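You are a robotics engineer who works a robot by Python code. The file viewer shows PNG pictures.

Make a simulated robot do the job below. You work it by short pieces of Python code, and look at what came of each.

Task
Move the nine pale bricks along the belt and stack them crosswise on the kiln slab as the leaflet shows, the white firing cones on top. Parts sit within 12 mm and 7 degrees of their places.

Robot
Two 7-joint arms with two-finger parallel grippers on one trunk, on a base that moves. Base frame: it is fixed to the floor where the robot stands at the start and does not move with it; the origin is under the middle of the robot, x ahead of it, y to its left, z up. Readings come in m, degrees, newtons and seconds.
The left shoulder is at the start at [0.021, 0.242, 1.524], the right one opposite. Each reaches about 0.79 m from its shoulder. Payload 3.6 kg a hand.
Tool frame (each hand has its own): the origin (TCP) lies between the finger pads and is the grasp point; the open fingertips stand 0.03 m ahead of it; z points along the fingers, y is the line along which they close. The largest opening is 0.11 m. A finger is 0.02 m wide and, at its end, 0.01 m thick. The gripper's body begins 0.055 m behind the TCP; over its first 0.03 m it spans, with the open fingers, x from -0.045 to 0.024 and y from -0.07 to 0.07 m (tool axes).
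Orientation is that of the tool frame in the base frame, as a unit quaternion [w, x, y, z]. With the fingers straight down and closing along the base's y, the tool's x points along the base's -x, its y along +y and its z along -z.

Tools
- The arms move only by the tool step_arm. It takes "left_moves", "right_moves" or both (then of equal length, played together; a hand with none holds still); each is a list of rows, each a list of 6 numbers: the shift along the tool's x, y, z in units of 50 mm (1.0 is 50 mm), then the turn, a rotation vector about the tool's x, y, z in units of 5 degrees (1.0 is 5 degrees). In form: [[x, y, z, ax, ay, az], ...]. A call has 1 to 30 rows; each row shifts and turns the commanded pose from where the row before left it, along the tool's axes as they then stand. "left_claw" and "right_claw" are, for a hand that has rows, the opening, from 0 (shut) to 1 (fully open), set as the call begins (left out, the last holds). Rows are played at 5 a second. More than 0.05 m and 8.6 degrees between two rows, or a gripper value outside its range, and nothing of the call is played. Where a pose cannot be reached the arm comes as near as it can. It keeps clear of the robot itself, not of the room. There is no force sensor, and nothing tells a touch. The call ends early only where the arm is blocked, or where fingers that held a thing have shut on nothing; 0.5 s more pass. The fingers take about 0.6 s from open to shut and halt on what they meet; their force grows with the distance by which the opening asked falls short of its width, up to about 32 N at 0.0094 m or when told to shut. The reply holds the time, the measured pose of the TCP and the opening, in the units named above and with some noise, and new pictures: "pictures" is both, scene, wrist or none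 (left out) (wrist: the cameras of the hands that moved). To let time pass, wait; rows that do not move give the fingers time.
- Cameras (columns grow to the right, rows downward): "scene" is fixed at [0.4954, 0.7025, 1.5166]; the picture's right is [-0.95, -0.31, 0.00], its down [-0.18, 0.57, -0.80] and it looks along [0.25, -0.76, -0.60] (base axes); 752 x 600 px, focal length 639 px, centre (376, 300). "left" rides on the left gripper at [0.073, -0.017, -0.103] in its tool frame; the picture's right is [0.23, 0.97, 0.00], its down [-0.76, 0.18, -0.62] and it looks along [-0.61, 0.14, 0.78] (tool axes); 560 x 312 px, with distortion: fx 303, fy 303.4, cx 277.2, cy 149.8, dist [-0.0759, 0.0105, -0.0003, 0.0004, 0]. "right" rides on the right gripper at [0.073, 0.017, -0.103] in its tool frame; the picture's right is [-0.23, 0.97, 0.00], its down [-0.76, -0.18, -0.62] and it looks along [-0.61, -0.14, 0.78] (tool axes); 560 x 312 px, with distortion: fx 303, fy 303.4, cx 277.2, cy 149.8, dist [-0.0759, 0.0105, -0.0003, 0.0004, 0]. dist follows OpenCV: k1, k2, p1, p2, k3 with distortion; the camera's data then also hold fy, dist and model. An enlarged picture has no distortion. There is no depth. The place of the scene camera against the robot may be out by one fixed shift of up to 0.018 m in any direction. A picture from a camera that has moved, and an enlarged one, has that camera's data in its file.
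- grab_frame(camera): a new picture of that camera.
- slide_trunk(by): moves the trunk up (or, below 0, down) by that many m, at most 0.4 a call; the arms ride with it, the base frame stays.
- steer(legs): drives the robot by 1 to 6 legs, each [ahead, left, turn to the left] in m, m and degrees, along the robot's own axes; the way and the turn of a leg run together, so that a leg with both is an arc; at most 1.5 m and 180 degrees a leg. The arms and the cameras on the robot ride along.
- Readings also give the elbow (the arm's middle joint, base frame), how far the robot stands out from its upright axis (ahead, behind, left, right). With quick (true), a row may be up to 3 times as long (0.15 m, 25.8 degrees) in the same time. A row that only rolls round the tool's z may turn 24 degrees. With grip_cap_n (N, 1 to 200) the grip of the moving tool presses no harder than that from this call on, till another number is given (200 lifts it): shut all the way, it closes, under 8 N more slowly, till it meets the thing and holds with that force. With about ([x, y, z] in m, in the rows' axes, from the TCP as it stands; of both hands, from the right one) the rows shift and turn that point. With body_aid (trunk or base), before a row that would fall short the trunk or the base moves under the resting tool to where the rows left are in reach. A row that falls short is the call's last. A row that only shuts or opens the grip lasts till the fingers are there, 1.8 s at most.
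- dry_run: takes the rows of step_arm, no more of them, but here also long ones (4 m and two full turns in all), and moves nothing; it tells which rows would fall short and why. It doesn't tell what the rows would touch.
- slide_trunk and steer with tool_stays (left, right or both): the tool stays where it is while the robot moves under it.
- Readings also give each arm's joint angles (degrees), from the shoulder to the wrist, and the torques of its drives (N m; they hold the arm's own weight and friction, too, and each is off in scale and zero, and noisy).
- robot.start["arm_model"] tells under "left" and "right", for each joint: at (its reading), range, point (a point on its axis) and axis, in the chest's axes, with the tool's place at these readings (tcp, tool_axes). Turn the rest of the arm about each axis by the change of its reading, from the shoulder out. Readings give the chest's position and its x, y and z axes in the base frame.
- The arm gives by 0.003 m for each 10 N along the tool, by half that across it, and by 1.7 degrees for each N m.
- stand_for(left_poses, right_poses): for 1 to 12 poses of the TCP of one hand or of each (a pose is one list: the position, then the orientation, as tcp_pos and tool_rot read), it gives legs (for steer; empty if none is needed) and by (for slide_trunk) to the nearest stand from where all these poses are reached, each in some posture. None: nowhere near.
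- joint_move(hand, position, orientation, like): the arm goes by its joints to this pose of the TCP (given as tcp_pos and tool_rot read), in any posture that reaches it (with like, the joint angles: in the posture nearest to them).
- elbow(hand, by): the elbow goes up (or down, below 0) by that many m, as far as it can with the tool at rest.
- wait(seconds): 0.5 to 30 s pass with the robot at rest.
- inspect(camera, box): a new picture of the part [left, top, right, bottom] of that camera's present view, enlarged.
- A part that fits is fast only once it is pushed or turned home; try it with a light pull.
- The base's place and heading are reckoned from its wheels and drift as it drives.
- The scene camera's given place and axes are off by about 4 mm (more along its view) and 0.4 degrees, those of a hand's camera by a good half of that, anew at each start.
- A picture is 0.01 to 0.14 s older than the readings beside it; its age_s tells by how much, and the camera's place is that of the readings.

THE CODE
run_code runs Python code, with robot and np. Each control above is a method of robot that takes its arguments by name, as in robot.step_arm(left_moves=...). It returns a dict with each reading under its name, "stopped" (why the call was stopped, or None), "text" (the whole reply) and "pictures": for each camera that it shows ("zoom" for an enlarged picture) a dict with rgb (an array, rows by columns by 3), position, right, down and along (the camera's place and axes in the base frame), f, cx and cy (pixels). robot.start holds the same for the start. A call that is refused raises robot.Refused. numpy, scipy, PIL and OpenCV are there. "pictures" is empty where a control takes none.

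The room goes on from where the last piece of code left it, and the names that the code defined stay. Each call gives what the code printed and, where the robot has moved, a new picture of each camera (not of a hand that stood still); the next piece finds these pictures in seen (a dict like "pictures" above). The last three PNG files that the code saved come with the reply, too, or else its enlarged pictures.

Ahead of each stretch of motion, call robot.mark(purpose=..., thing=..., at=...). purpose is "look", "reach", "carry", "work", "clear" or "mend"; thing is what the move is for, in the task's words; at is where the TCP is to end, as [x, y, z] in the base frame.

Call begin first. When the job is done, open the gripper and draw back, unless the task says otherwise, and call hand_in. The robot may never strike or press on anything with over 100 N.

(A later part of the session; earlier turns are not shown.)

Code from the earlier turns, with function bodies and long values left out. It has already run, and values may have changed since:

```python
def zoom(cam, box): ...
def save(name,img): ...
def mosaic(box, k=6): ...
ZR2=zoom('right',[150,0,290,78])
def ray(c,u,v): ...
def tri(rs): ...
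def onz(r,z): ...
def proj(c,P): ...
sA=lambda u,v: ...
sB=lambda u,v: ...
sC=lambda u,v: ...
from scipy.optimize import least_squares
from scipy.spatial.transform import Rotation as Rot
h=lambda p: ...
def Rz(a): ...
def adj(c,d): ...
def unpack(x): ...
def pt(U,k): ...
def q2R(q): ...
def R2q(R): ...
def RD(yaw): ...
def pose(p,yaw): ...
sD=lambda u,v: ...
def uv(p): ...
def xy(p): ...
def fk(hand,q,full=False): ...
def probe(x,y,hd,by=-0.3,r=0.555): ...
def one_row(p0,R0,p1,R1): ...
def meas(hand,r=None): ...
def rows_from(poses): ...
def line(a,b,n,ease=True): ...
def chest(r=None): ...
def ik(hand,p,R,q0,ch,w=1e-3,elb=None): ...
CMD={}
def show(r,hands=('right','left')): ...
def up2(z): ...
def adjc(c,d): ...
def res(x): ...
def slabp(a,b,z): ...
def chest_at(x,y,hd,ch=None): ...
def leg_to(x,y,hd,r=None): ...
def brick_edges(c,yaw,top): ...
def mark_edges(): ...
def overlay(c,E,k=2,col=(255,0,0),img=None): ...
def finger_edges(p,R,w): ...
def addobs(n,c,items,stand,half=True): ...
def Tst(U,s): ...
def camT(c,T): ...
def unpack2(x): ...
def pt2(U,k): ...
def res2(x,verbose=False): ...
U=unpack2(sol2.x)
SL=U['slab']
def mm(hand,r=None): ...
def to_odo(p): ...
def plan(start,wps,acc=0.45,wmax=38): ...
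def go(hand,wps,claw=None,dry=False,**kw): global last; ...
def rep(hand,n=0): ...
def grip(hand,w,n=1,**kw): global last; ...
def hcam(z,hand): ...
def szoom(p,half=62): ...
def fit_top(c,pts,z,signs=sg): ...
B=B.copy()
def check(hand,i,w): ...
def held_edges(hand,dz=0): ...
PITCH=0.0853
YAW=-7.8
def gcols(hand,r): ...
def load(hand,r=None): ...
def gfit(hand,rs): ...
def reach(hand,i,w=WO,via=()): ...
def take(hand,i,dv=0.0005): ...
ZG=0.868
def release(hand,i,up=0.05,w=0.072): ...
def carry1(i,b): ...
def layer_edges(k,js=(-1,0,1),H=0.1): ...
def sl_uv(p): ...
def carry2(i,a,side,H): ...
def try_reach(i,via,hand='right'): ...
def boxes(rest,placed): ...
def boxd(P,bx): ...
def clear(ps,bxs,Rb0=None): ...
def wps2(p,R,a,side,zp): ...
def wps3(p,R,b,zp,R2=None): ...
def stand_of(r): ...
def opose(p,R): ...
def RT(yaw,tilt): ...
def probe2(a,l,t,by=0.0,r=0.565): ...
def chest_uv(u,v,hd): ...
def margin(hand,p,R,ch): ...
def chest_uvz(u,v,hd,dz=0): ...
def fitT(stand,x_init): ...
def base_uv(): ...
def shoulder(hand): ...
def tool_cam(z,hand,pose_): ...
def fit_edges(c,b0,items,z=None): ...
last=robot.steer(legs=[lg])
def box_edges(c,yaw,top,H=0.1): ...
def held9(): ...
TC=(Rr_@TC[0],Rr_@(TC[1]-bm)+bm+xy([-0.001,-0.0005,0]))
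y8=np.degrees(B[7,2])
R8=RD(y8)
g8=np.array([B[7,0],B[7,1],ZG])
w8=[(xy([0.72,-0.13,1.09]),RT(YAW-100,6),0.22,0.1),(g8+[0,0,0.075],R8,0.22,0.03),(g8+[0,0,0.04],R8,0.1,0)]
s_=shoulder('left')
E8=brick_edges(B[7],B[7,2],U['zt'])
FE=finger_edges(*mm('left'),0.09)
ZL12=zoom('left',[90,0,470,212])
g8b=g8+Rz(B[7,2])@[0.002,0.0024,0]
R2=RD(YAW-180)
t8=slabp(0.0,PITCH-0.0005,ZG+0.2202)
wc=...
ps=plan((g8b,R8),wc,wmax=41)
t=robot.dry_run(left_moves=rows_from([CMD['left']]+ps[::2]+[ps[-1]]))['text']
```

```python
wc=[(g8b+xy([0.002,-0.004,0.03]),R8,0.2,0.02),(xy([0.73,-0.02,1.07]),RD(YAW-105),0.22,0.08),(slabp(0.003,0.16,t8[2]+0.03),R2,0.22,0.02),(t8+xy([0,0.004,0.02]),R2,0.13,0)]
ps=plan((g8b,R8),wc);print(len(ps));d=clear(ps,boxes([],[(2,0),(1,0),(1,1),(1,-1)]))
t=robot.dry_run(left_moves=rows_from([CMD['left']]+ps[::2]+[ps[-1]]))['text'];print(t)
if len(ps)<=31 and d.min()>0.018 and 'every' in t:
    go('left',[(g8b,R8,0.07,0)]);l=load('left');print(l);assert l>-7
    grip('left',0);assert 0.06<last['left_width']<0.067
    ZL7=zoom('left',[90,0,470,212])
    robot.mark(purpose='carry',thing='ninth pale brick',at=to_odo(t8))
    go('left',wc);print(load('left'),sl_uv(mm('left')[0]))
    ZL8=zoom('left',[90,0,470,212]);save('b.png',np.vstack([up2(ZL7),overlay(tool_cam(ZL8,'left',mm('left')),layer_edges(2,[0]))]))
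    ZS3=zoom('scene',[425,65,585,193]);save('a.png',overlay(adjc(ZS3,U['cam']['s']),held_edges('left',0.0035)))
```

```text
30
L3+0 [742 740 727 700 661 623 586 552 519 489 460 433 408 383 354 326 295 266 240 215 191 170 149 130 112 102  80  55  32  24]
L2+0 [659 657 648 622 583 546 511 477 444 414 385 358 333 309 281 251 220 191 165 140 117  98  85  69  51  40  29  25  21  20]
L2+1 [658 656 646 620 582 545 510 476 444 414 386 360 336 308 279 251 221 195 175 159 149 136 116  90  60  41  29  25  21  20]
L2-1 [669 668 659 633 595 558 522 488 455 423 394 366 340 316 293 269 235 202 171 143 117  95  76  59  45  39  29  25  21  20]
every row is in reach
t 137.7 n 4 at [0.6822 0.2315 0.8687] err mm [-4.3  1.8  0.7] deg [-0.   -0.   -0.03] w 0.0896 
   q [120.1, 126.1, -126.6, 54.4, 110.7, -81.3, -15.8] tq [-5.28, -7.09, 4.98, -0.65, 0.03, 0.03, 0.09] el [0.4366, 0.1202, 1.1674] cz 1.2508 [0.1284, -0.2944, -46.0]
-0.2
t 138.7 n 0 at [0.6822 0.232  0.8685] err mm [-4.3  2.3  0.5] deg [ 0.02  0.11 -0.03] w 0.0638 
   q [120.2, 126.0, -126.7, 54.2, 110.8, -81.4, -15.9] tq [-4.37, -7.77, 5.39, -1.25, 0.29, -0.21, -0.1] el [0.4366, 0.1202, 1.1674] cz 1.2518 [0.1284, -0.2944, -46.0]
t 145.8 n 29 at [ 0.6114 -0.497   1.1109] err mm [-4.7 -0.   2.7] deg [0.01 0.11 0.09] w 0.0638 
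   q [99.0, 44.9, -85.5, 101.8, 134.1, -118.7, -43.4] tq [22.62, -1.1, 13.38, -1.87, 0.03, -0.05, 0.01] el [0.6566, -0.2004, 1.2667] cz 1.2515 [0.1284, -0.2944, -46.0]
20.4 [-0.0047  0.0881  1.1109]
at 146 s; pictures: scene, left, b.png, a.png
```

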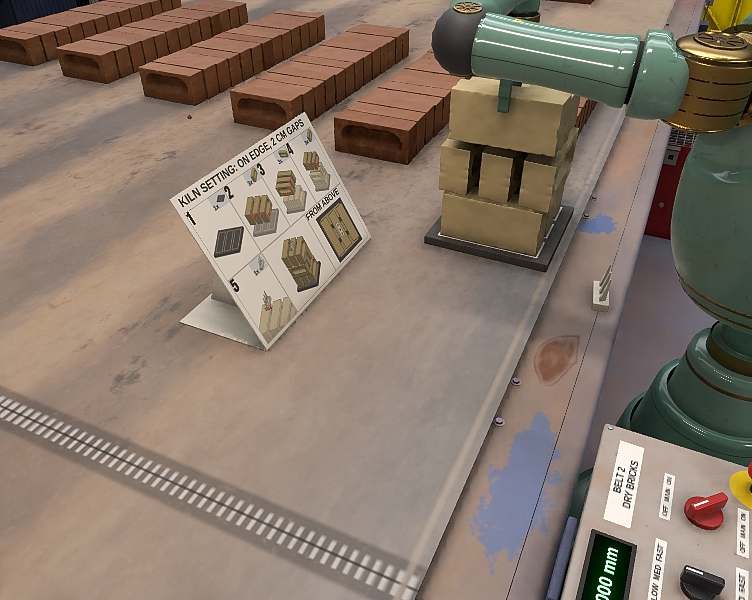

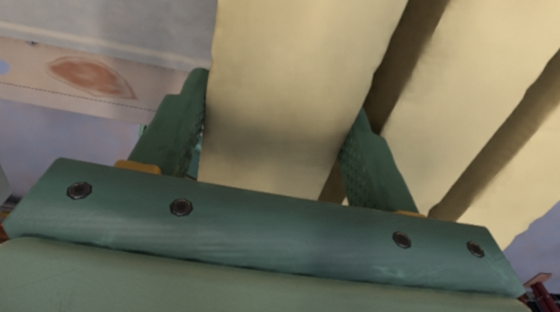

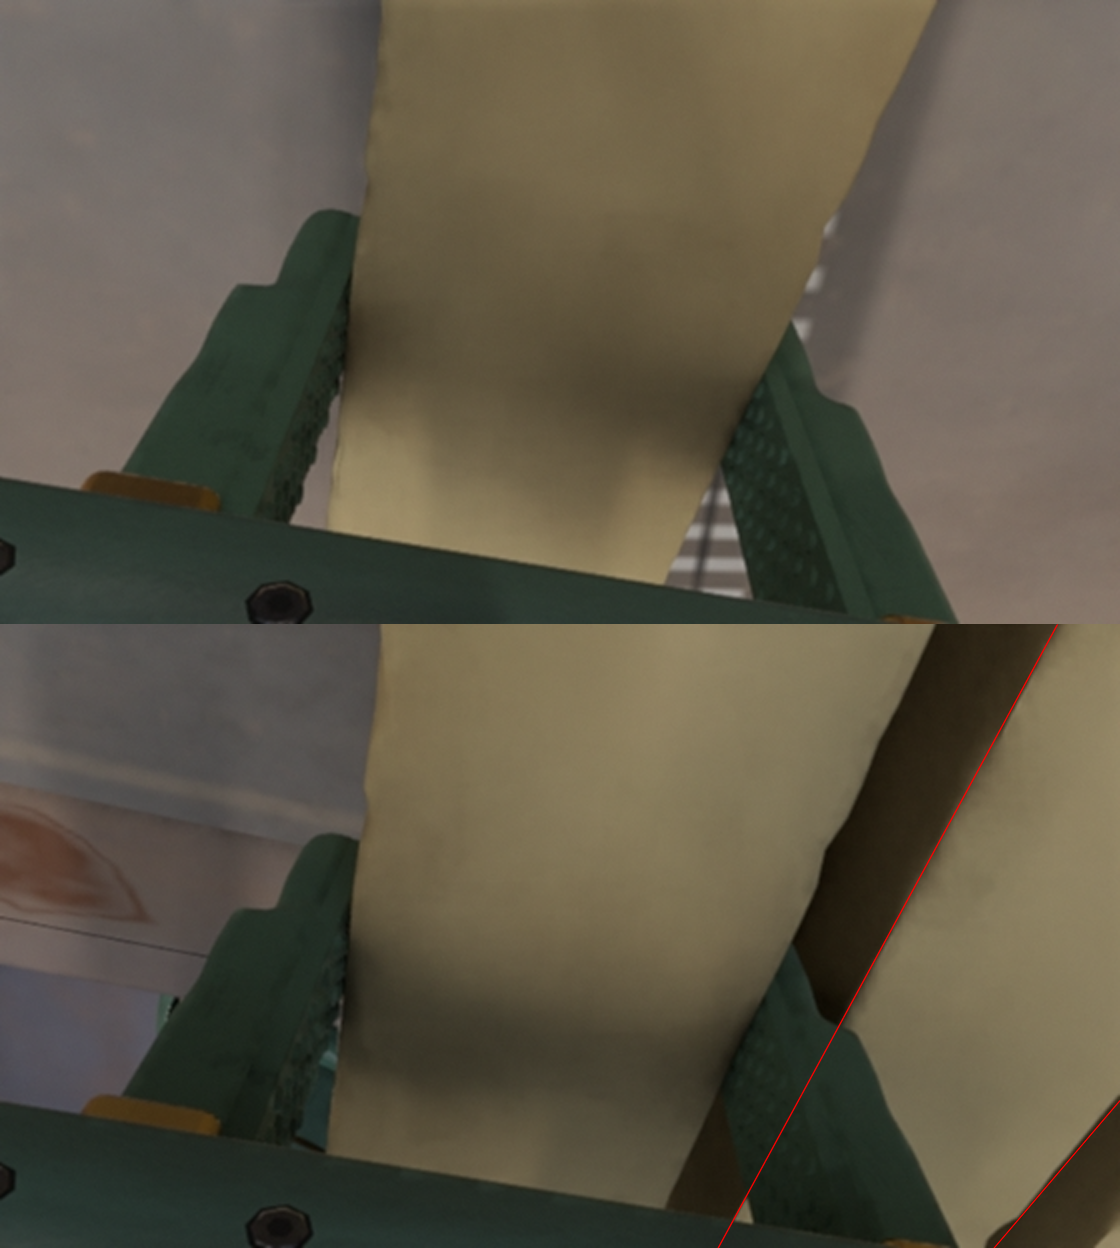

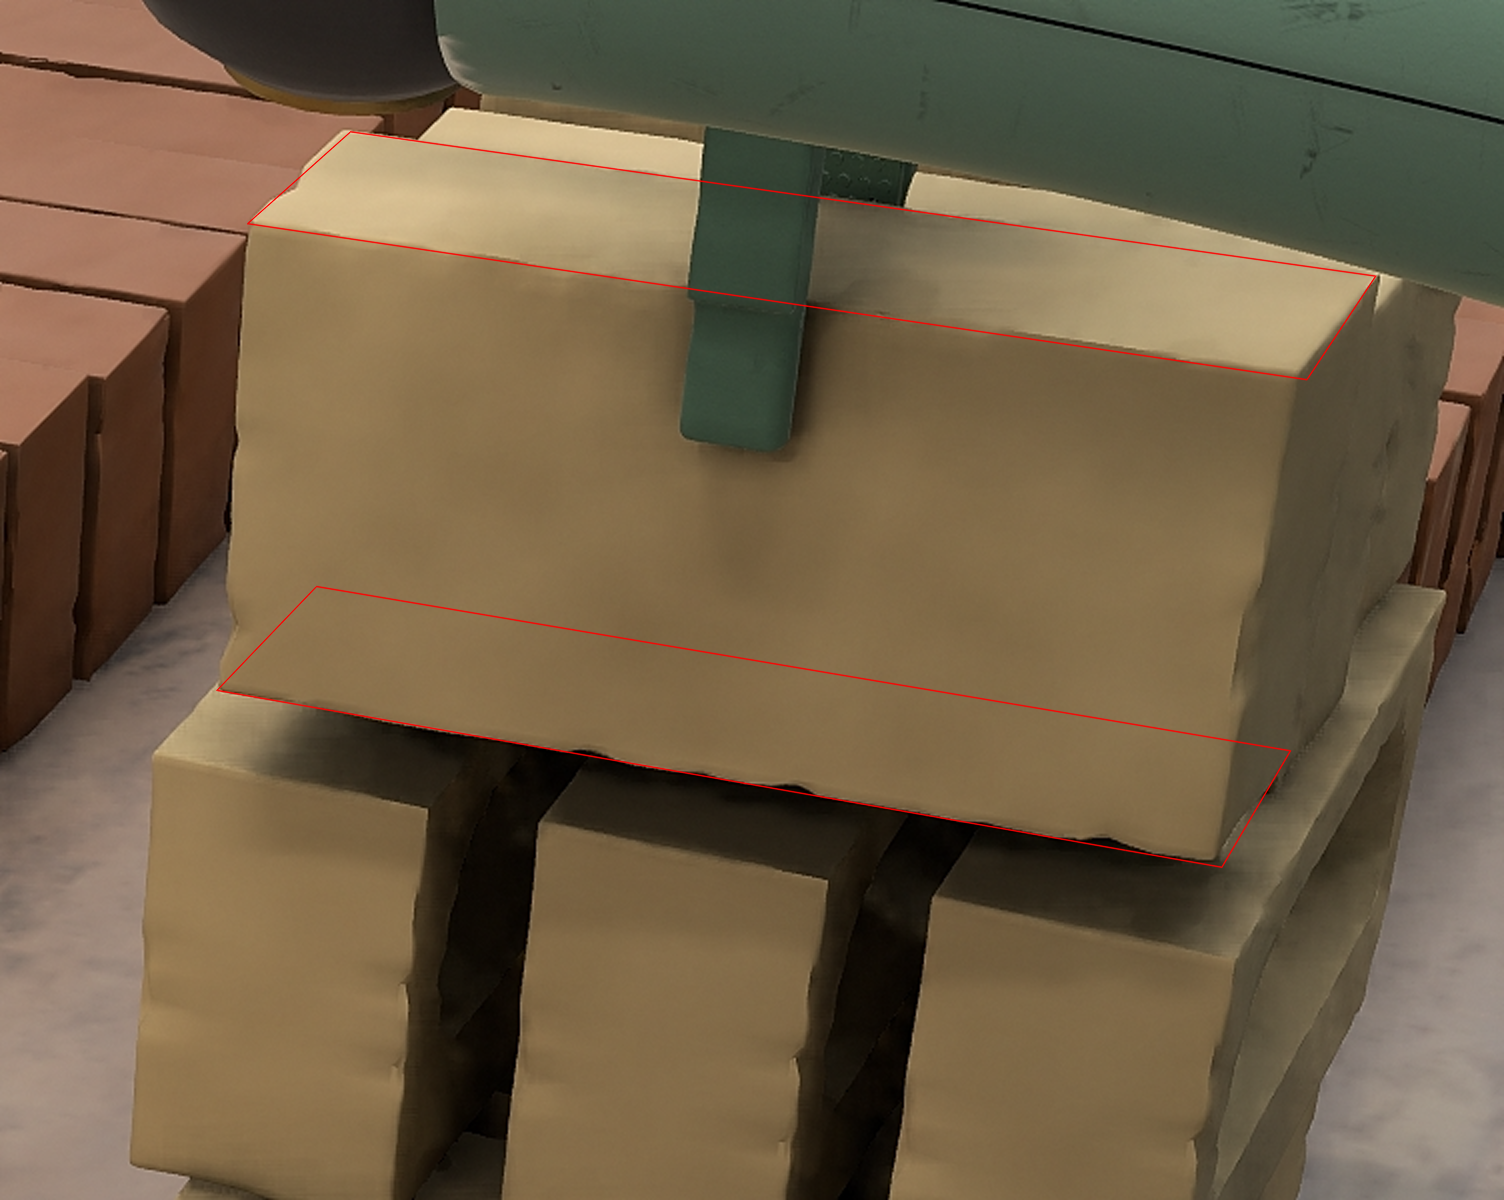

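```python
CMD['left']=(CMD['left'][0]+[-0.0043,0.0005,0.002],CMD['left'][1])
go('left',[(t8+[0,0,0.009],R2,0.05,0.005),(t8+[0,0,-0.002],R2,0.022,0)]);print(load('left'),sl_uv(mm('left')[0]))
ZS3=zoom('scene',[425,65,585,193]);save('a.png',overlay(adjc(ZS3,U['cam']['s']),box_edges(slabp(0,PITCH,0),SL[3],1.0848)))
ZC=zoom('scene',[565,258,640,318]);save('b.png',up2(ZC))
```

```text
t 147.2 n 5 at [ 0.6185 -0.502   1.0886] err mm [ 3.  -1.1  2.4] deg [-0.01 -0.11  0.09] w 0.0638 
   q [95.8, 44.5, -85.1, 100.8, 130.0, -116.7, -45.3] tq [20.51, -1.17, 11.05, -0.82, 0.67, 0.14, 0.09] el [0.6523, -0.2035, 1.2583] cz 1.2517 [0.1284, -0.2944, -46.0]
14.0 [0.0031 0.0841 1.0886]
at 147 s; pictures: scene, left, a.png, b.png
```

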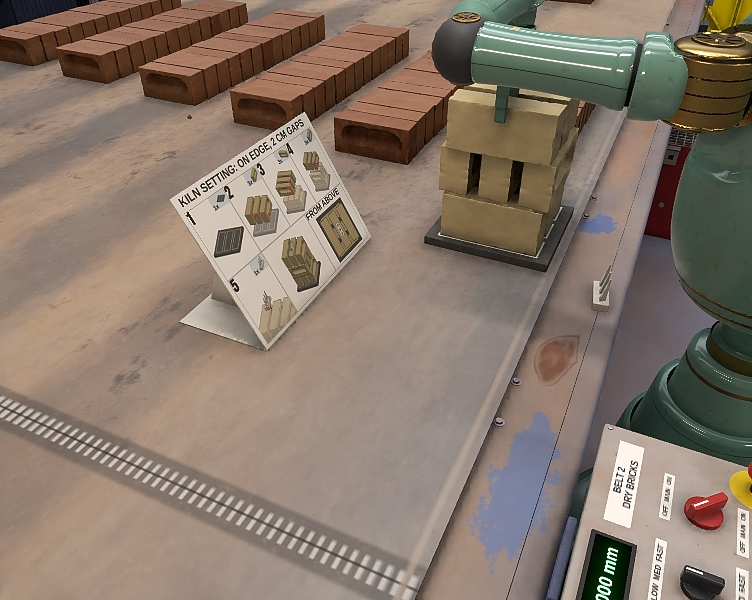

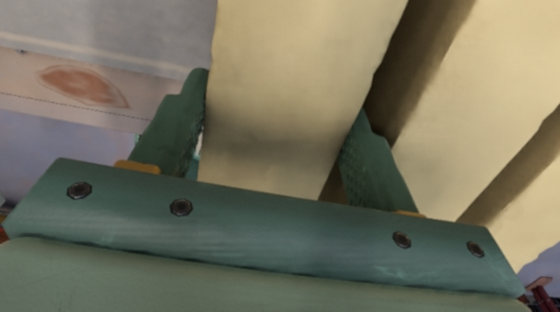

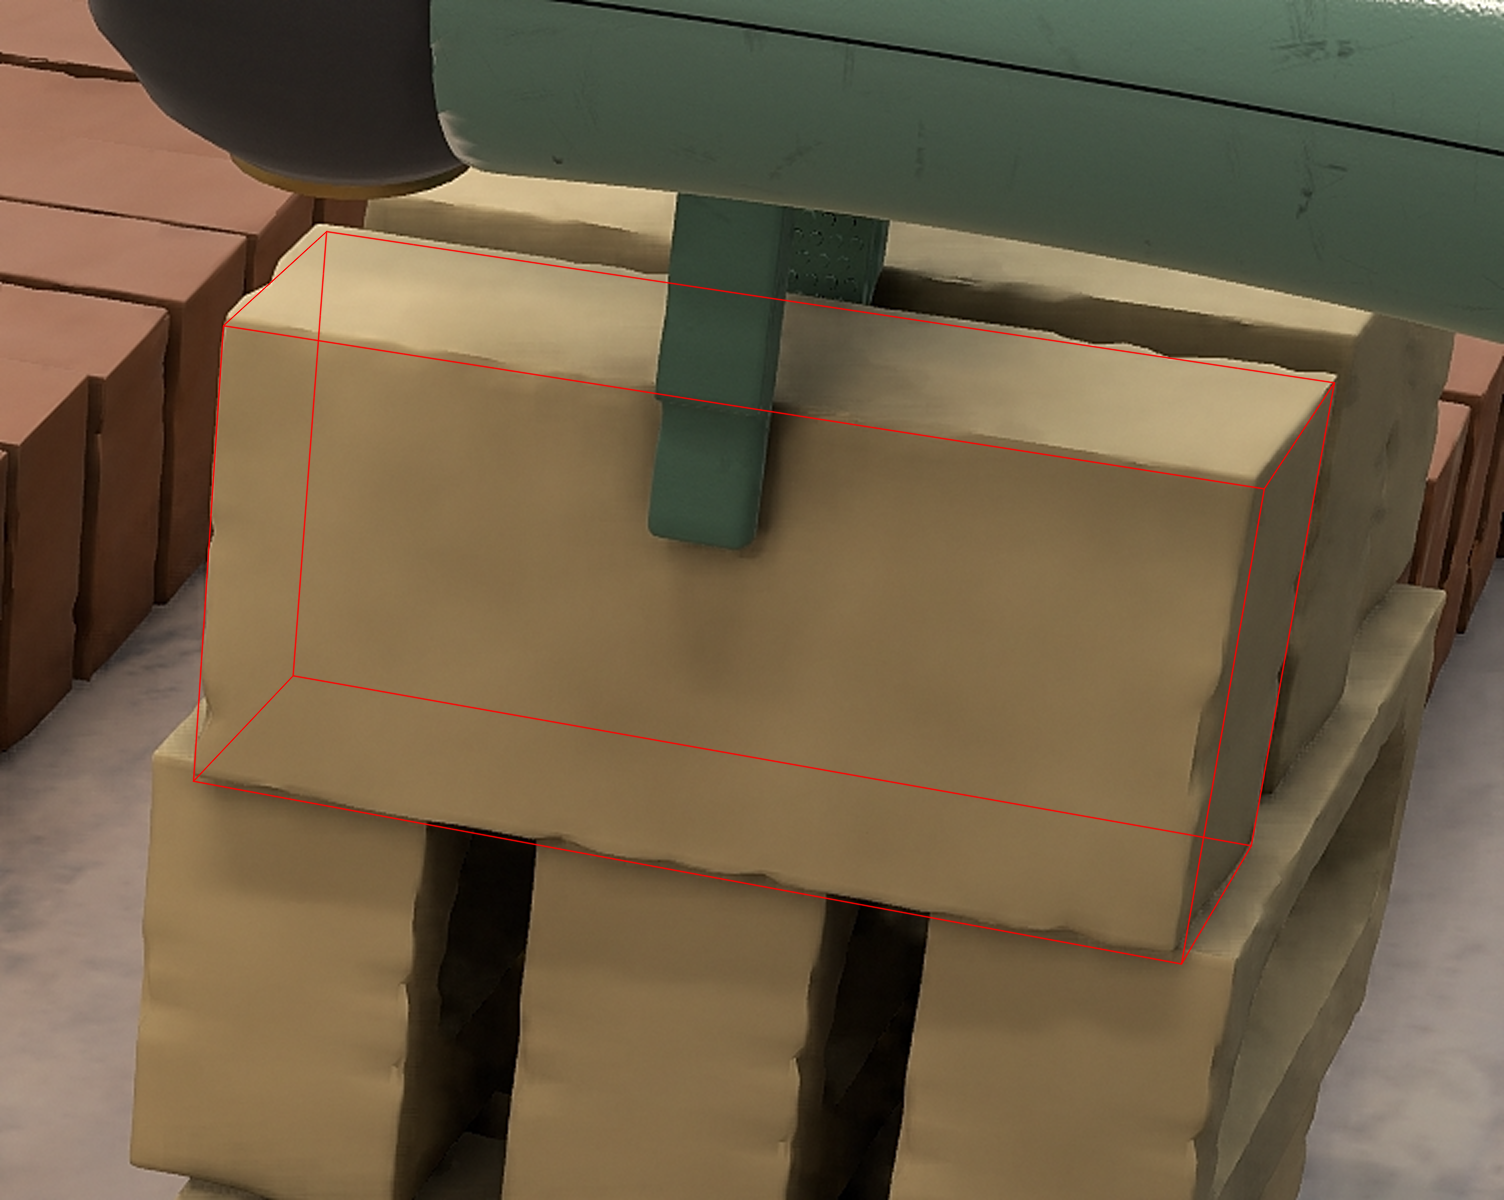

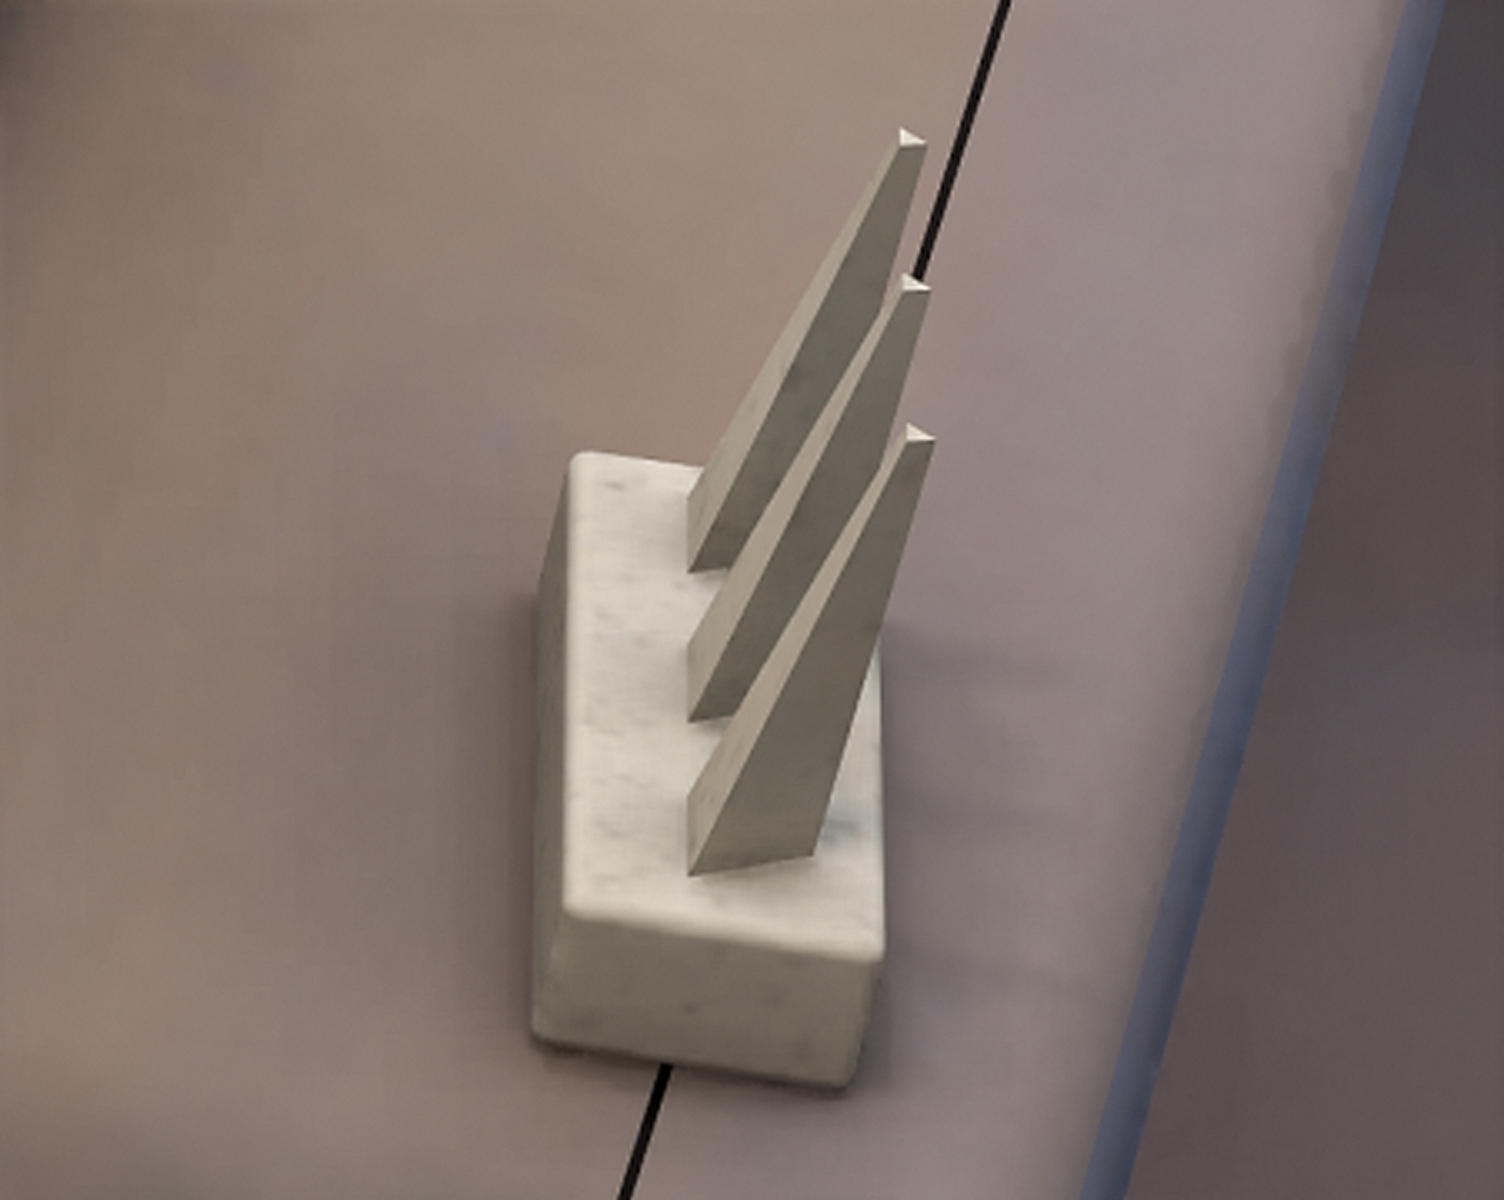

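```python
release('left',8,up=0.052)
cz=adjc(ZC,U['cam']['s']);cr=adjc(ZR2,U['cam']['r'])
def cpt(x,a,b,k): return np.array([x[0],x[1],x[2]-k*x[6]])+Rz(x[3])@[a*x[4]/2,b*x[5]/2,0]
it=[(cz,(-1,-1,0),(570,450)),(cz,(1,-1,0),(563,917)),(cz,(1,1,0),(887,962)),(cz,(1,-1,1),(530,1040)),(cz,(1,1,1),(850,1090)),(cr,(-1,-1,0),(338,221)),(cr,(1,-1,0),(733,102)),(cr,(-1,1,0),(265,56))]
sC_=least_squares(lambda x:np.concatenate([(proj(c,cpt(x,*k))[0]-h(px))/c['f']*1000 for c,k,px in it]),[0.378,-0.396,0.766,np.radians(92),0.08,0.03,0.016])
CN=sC_.x;print(CN,np.degrees(CN[3]),sC_.fun.round(1),uv(CN[:3]))
yc=np.degrees(CN[3]);zf=CN[2]-CN[6];RC=RD(yc);gc=np.array([CN[0],CN[1],zf+0.03+0.003])
s_=shoulder('left');print(uv(s_),base_uv())
wcn=[(xy([0.655,-0.30,1.135]),RD(YAW-185),0.22,0.05),(xy([0.56,-0.25,0.95]),RD(YAW-215),0.22,0.06),(xy([0.45,-0.30,0.885]),RD(yc+10),0.22,0.04),(gc+[0,0,0.08],RC,0.15,0)]
ps=plan(CMD['left'],wcn);print([float(round(np.linalg.norm(p-0.19*R[:,2]-s_),3)) for p,R in ps])
print(len(ps),robot.dry_run(left_moves=rows_from(ps+[(gc+[0,0,0.04],RC),(gc,RC)])[:30])['text'])
chm=(TC[0]@chest()[0]+TC[1],TC[0]@chest()[1]);q=last['left_joint angles']
for p,R in ps[::2]+[(gc,RC)]:
    q,e,el=ik('left',p,R,q,chm);print(sl_uv(p).round(3),q.round(0),round(e,4),sl_uv(el).round(3))
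```

```text
t 148.7 n 0 at [ 0.6153 -0.5009  1.0862] err mm [-0.2  0.1  0. ] deg [-0.01 -0.11  0.09] w 0.0716 
   q [95.2, 44.4, -85.1, 100.8, 129.5, -116.3, -45.5] tq [14.06, -0.81, 6.77, -1.05, 0.03, -0.04, 0.05] el [0.6529, -0.203, 1.2514] cz 1.2525 [0.1284, -0.2944, -46.0]
t 149.8 n 4 at [ 0.6173 -0.5012  1.1409] err mm [ 1.8 -0.3  2.7] deg [-0.01 -0.11  0.09] w 0.0716 
   q [103.0, 43.9, -85.9, 99.0, 138.6, -121.7, -43.0] tq [14.69, -0.44, 6.13, -1.26, 0.15, -0.16, 0.09] el [0.6508, -0.205, 1.2853] cz 1.2525 [0.1284, -0.2944, -46.0]
[ 0.3786 -0.3959  0.766   1.6098  0.0791  0.0299  0.0158] 92.23760463830055 [-0.5  0.1 -0.2 -0.6 -0.3 -0.2 -0.2 -0.  -0.1 -0.1 -0.1  0.   0.1 -0.4 -0.  -0.1] [ 0.4294 -0.3401  0.766 ]
[ 0.3638 -0.1237  1.2509] (array([ 0.1659, -0.2757]), np.float64(-39.15307847956605))
[0.434, 0.426, 0.405, 0.374, 0.339, 0.312, 0.289, 0.272, 0.26, 0.254, 0.252, 0.252, 0.256, 0.263, 0.278, 0.294, 0.3]
17 every row is in reach
[0.    0.085 1.138] [ 103.   44.  -86.   99.  138. -121.  -43.] 0.0 [-0.003  0.371  1.284]
[-0.007  0.12   1.137] [ 103.   50.  -86.  107.  139. -122.  -43.] 0.0 [-0.004  0.405  1.282]
[-0.031  0.195  1.117] [ 100.   65.  -85.  123.  138. -120.  -47.] 0.0 [-0.021  0.481  1.267]
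[-0.069  0.22   1.046] [  88.   70.  -85.  134.  122. -110.  -61.] 0.0 [-0.032  0.507  1.237]
[-0.111  0.238  0.972] [  75.   70.  -90.  140.  102. -100.  -71.] 0.0 [-0.039  0.515  1.205]
[-0.158  0.229  0.927] [ 68.  63. -95. 142.  89. -99. -76.] 0.0 [-0.033  0.484  1.17 ]
[-0.204  0.207  0.899] [  63.   52.  -99.  141.   83. -103.  -79.] 0.0 [-0.031  0.435  1.133]
[-0.235  0.181  0.877] [  61.   42. -101.  136.   80. -104.  -83.] 0.0 [-0.038  0.389  1.105]
[-0.249  0.157  0.863] [  60.   36. -102.  131.   80. -104.  -88.] 0.0 [-0.045  0.359  1.091]
[-0.249  0.157  0.783] [  52.   34. -105.  118.   66.  -93.  -98.] 0.0 [-0.068  0.366  1.058]
at 150 s; pictures: scene, left
```

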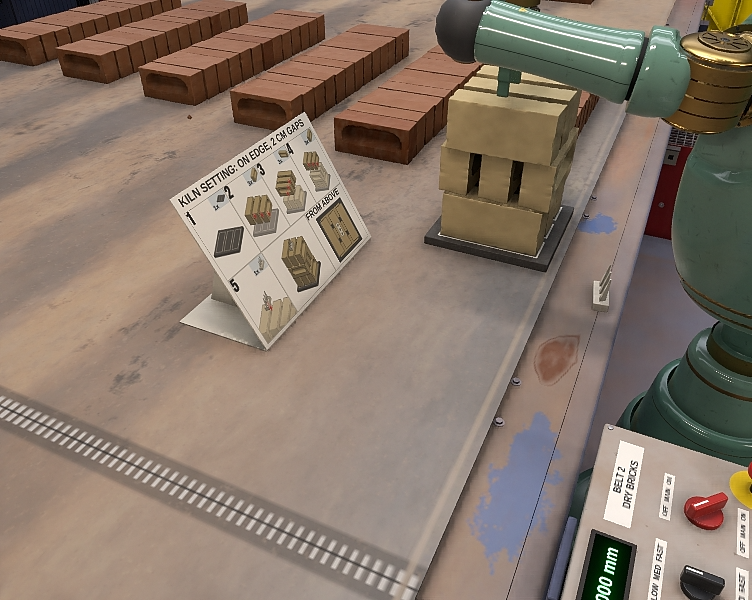

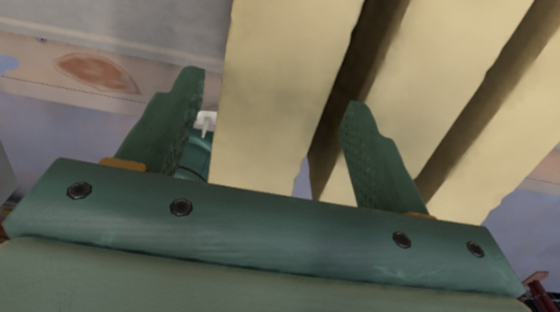

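```python
HP=[(np.array([x,y,z]),0.0) for x in(-.025,.025) for y in(-.07,0,.07) for z in(-.055,-.09)]+[(np.array([0,y,z]),0.012) for y in(-.045,.045) for z in(0.02,-0.02)]+[(np.array([0.08,-0.02,-0.112]),0.026),(np.array([-0.04,0,-0.08]),0.025),(np.array([0,0,-0.13]),0.045),(np.array([0,0,-0.19]),0.07)]
def hand_clear(ps):
    bx=boxes([],[(k,j) for k in range(3) for j in(-1,0,1)])
    return np.array([min(boxd(np.array([p+R@c]),b)-r for c,r in HP for b in bx) for p,R in ps])
wcn=[(xy([0.675,-0.29,1.14]),RD(YAW-180),0.22,0.05),(xy([0.60,-0.24,0.94]),RD(YAW-200),0.22,0.06),(xy([0.46,-0.28,0.875]),RD(yc+15),0.22,0.04),(gc+[0,0,0.08],RC,0.15,0)]
ps=plan(CMD['left'],wcn);print([float(round(np.linalg.norm(p-0.19*R[:,2]-s_),3)) for p,R in ps]);print((hand_clear(ps+[(gc,RC)])*1000).round())
print(len(ps),robot.dry_run(left_moves=rows_from(ps+[(gc+[0,0,0.04],RC),(gc,RC)])[:30])['text'])
tc=slabp(0,0,1.0862+0.033)
wct=[(gc+xy([0.005,0.015,0.06]),RC,0.13,0.03),(xy([0.48,-0.265,0.875]),RD(yc+20),0.22,0.04),(xy([0.61,-0.235,0.95]),RD(YAW-198),0.22,0.06),(xy([0.675,-0.27,1.155]),R2,0.22,0.05),(tc+[0,0,0.033],R2,0.2,0.02),(tc+[0,0,0.012],R2,0.06,0)]
ps2=plan((gc,RC),wct);print(len(ps2),(hand_clear(ps2)*1000).round())
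print(robot.dry_run(left_moves=rows_from(ps[::2]+[ps[-1]]+ps2[::2]+[ps2[-1]]))['text'])
```

```text
[0.434, 0.428, 0.412, 0.387, 0.36, 0.334, 0.315, 0.301, 0.292, 0.283, 0.276, 0.269, 0.264, 0.26, 0.26, 0.262, 0.272, 0.284, 0.296, 0.3]
[21. 21. 21. 21. 29. 43. 44. 46. 54. 57. 57. 58. 52. 37. 29. 32. 39. 53. 67. 69. 70.]
20 every row is in reach
26 [70. 69. 69. 64. 50. 34. 32. 40. 54. 62. 64. 63. 64. 60. 56. 64. 57. 47. 36. 36. 36. 35. 34. 31. 22. 14.]
every row is in reach
at 150 s; pictures: scene
```

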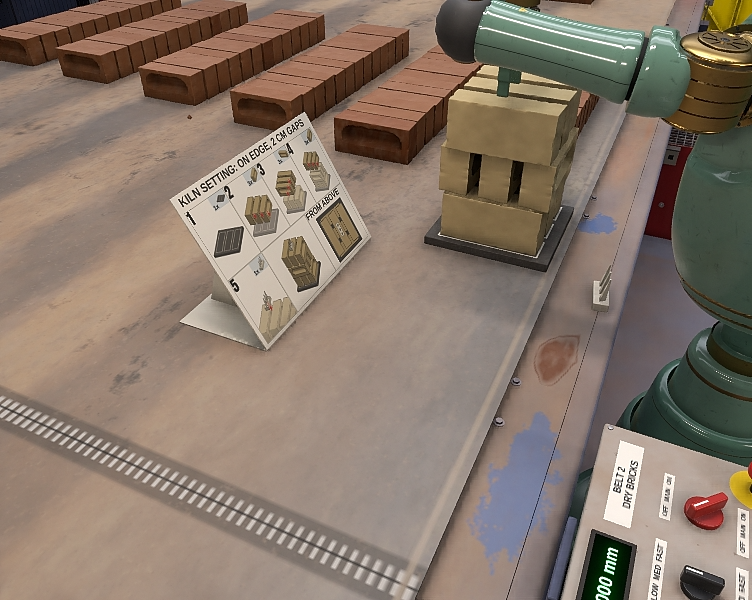

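```python
wcn=[(xy([0.675,-0.285,1.142]),RD(YAW-180),0.2,0.05),(xy([0.60,-0.235,0.93]),RD(YAW-190),0.2,0.06),(xy([0.46,-0.265,0.872]),RD(yc+30),0.2,0.04),(gc+[0,0,0.08],RC,0.2,0)]
ps=plan(CMD['left'],wcn);hc=hand_clear(ps);print((hc*1000).round(),min(np.linalg.norm(p-0.19*R[:,2]-s_) for p,R in ps))
assert hc[5:].min()>0.035
robot.mark(purpose='reach',thing='white firing cones',at=to_odo(gc))
go('left',wcn,claw=0.058)
def cone_edges(x):
    cs=[(1,1),(1,-1),(-1,-1),(-1,1)];return [(cpt(x,*cs[i],0),cpt(x,*cs[(i+1)%4],0)) for i in range(4)]
FE=finger_edges(*mm('left'),0.058)
save('a.png',overlay(szoom(gc+[0,0,0.03],62),cone_edges(CN)+FE,k=1.5))
ZL13=zoom('left',[90,0,470,212]);save('b.png',overlay(tool_cam(ZL13,'left',mm('left')),cone_edges(CN)+FE+mark_edges()))
```

```text
[21. 21. 21. 22. 31. 45. 54. 48. 56. 62. 64. 62. 65. 67. 59. 48. 42. 40. 44. 58. 68. 69.] 0.2559353978922132
t 154.5 n 21 at [ 0.3785 -0.3954  0.8634] err mm [-0.   0.5  0.3] deg [ 0.   -0.32  0.11] w 0.0576 
   q [63.8, 35.0, -105.3, 131.8, 79.6, -101.8, -86.5] tq [9.79, 0.67, 4.63, 3.28, 0.04, 0.03, 0.03] el [0.6129, -0.2215, 1.1005] cz 1.2524 [0.1284, -0.2944, -46.0]
at 154 s; pictures: scene, left, a.png, b.png
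```

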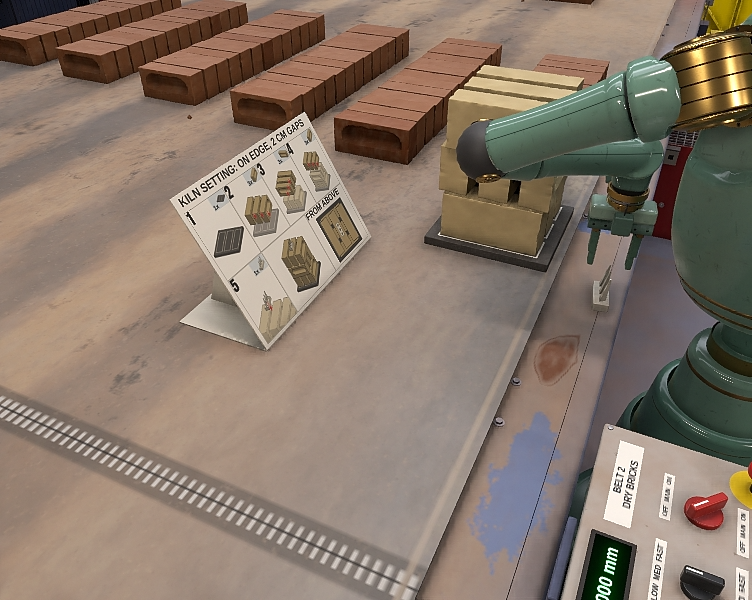

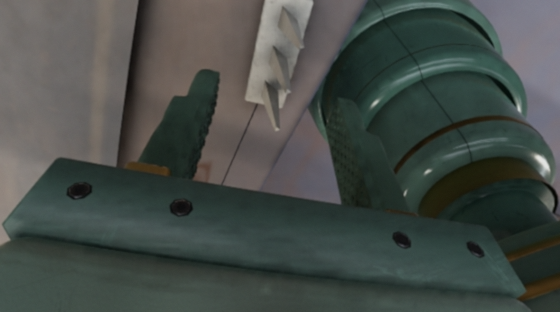

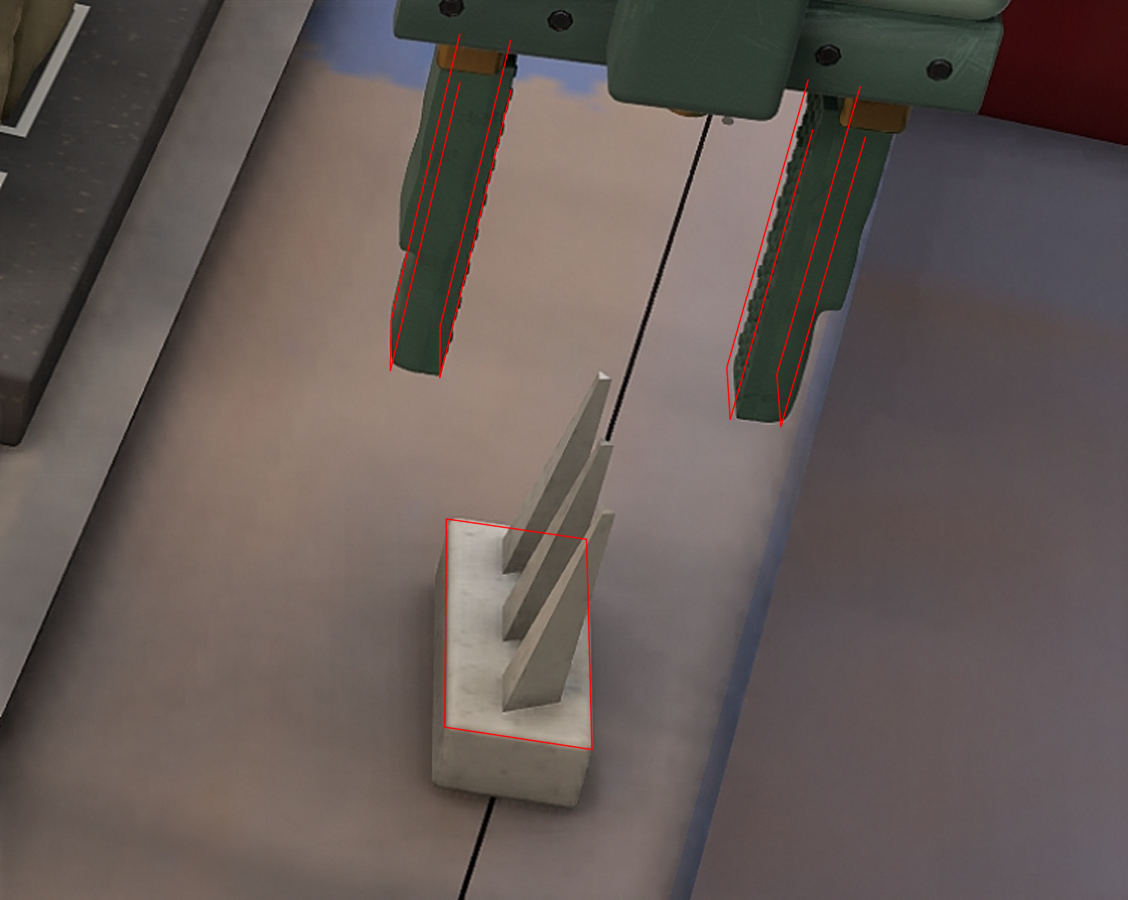

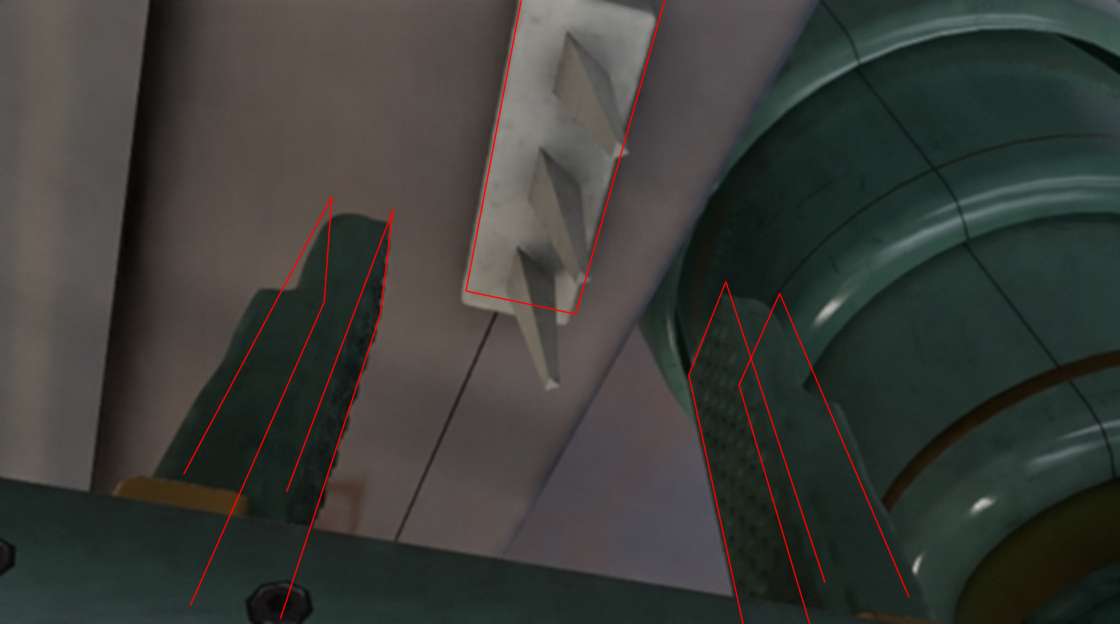

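```python
gc2=gc+[0.0005,0.001,0]
go('left',[(gc2+[0,0,0.015],RC,0.1,0.001),(gc2,RC,0.04,0)]);l=load('left');print(l);assert l>-8
grip('left',0,grip_cap_n=12);print(last['left_width']);assert 0.026<last['left_width']<0.033
GC=mm('left');ZL14=zoom('left',[90,0,470,212])
wct=[(gc2+xy([0.003,0.008,0.06]),RC,0.13,0.03),(xy([0.46,-0.265,0.868]),RD(yc+30),0.22,0.04),(xy([0.60,-0.235,0.93]),RD(YAW-190),0.22,0.06),(xy([0.675,-0.275,1.155]),R2,0.22,0.05),(tc+[0,0,0.035],R2,0.2,0.02),(tc+[0,0,0.013],R2,0.06,0)]
ps2=plan(CMD['left'],wct);hc=hand_clear(ps2);print(len(ps2),(hc*1000).round());assert hc[:-4].min()>0.03 and len(ps2)<=31
robot.mark(purpose='carry',thing='white firing cones',at=to_odo(tc))
go('left',wct);print(sl_uv(mm('left')[0]))
TGT=np.r_[slabp(0,0,1.0862+CN[6]),SL[3],CN[4:]]
ZL15=zoom('left',[90,0,470,212]);save('b.png',np.vstack([overlay(tool_cam(ZL14,'left',GC),cone_edges(CN)),overlay(tool_cam(ZL15,'left',mm('left')),layer_edges(2))]))
save('a.png',overlay(szoom(tc,62),cone_edges(TGT)+layer_edges(2),k=1.5))
```

```text
t 156.2 n 7 at [ 0.3809 -0.3951  0.784 ] err mm [ 1.8 -0.2  0.9] deg [ 0.08 -0.24  0.11] w 0.0576 
   q [55.0, 33.7, -107.3, 118.8, 66.4, -90.9, -96.6] tq [8.5, 0.45, 3.67, 3.51, 0.0, -0.04, 0.07] el [0.5928, -0.2058, 1.0664] cz 1.2524 [0.1284, -0.2944, -46.0]
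-0.6
t 159.1 n 0 at [ 0.3809 -0.3953  0.7845] err mm [ 1.9 -0.4  1.4] deg [ 0.   -0.16  0.03] w 0.0294 
   q [55.1, 33.7, -107.3, 118.8, 66.7, -91.0, -96.6] tq [8.3, 0.59, 3.37, 3.07, 0.13, 0.15, -0.03] el [0.5941, -0.2096, 1.0665] cz 1.2524 [0.1284, -0.2944, -46.0]
0.0294
27 [70. 69. 70. 66. 55. 43. 41. 44. 52. 65. 65. 62. 64. 65. 59. 53. 61. 54. 47. 37. 37. 37. 36. 36. 32. 23. 15.]
t 164.7 n 26 at [ 0.6051 -0.5847  1.1334] err mm [1.1 0.3 1.2] deg [-0.35 -0.09 -0.36] w 0.0294 
   q [100.8, 28.4, -84.7, 81.6, 135.2, -121.5, -45.6] tq [16.45, 0.01, 6.88, -1.32, -0.03, 0.0, 0.02] el [0.6276, -0.2857, 1.2816] cz 1.2524 [0.1284, -0.2944, -46.0]
[0.0011 0.0004 1.1334]
at 165 s; pictures: scene, left, b.png, a.png
```

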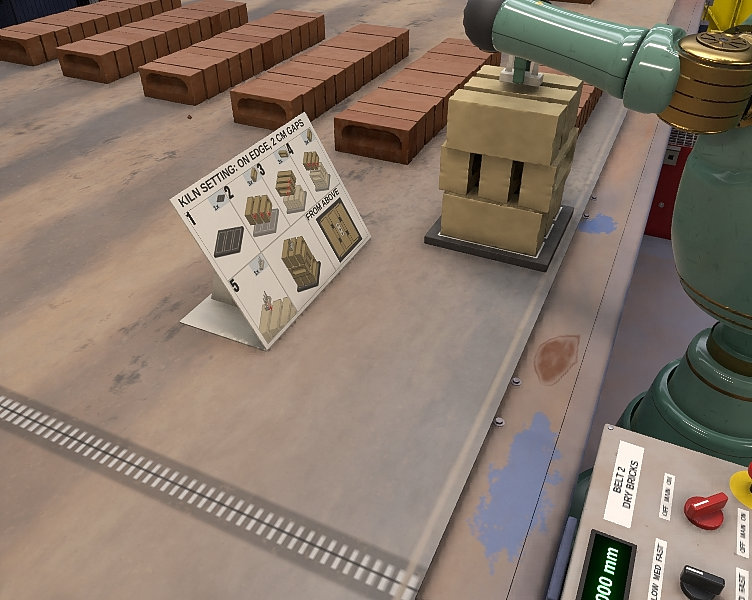

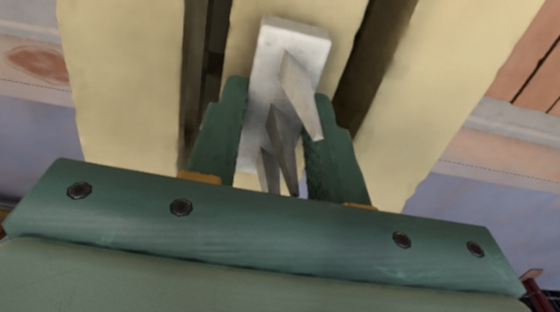

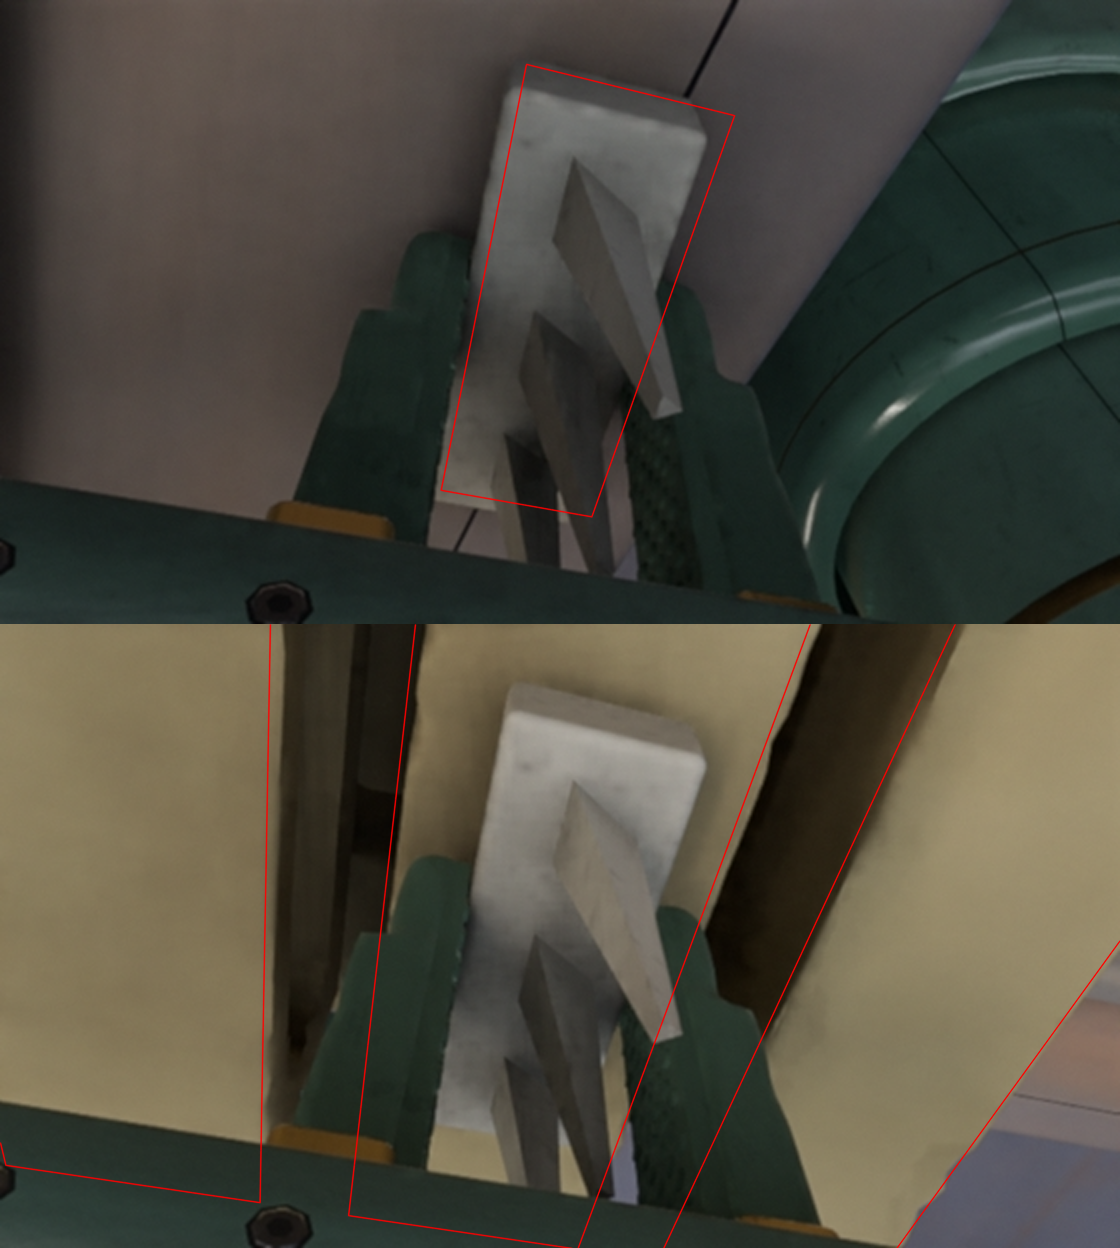

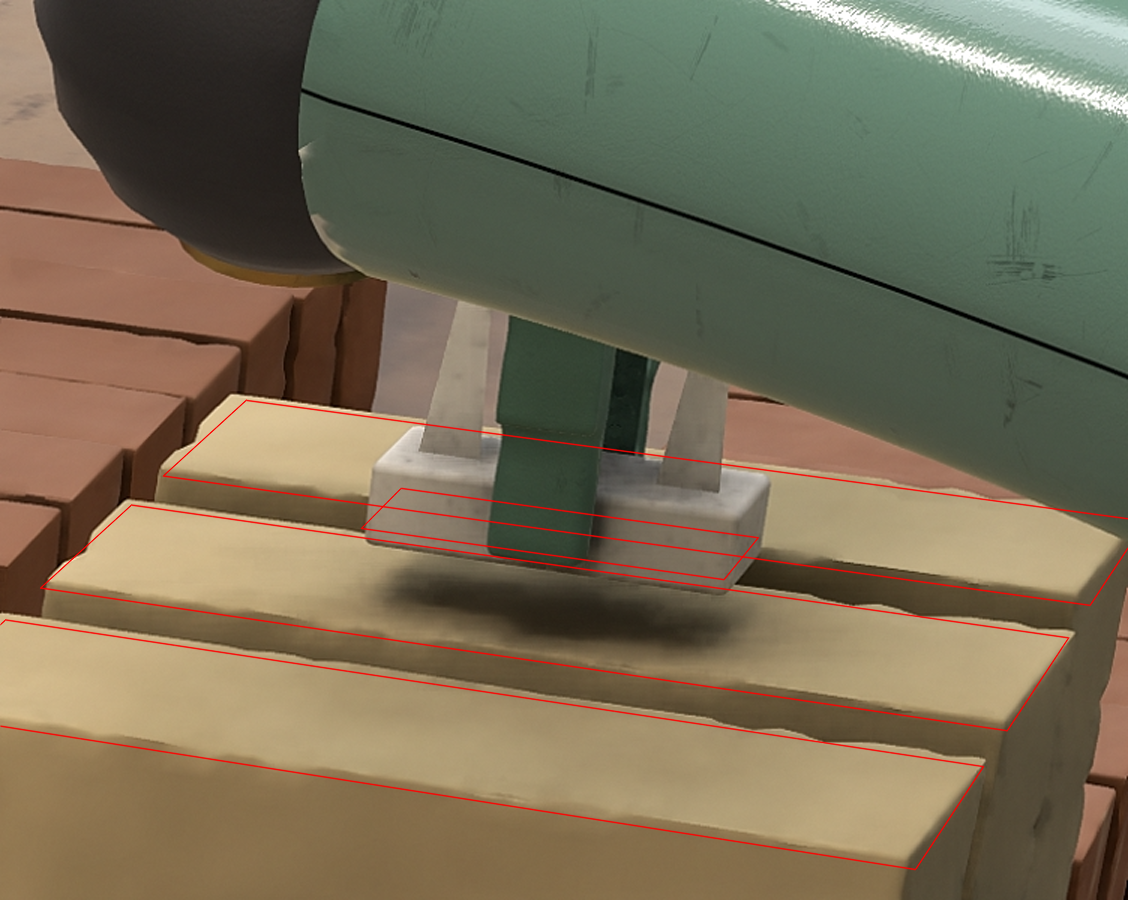

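```python
l0=load('left')
go('left',[(tc+xy([0.0005,-0.001,-0.0013]),Rz(np.radians(0.3))@R2,0.02,0)]);print(l0,load('left'),sl_uv(mm('left')[0]))
save('a.png',overlay(szoom(tc,62),cone_edges(TGT),k=1.5))
```

```text
t 165.7 n 4 at [ 0.6056 -0.5834  1.1215] err mm [1.3 2.6 3.6] deg [-0.11  0.01  0.02] w 0.0294 
   q [99.4, 28.5, -84.7, 81.9, 133.4, -120.3, -45.8] tq [13.74, -1.11, 5.42, -1.19, 0.02, 0.1, 0.04] el [0.6294, -0.2861, 1.2703] cz 1.2525 [0.1284, -0.2944, -46.0]
0.2 -5.2 [0.0014 0.0018 1.1215]
at 166 s; pictures: scene, left, a.png
```

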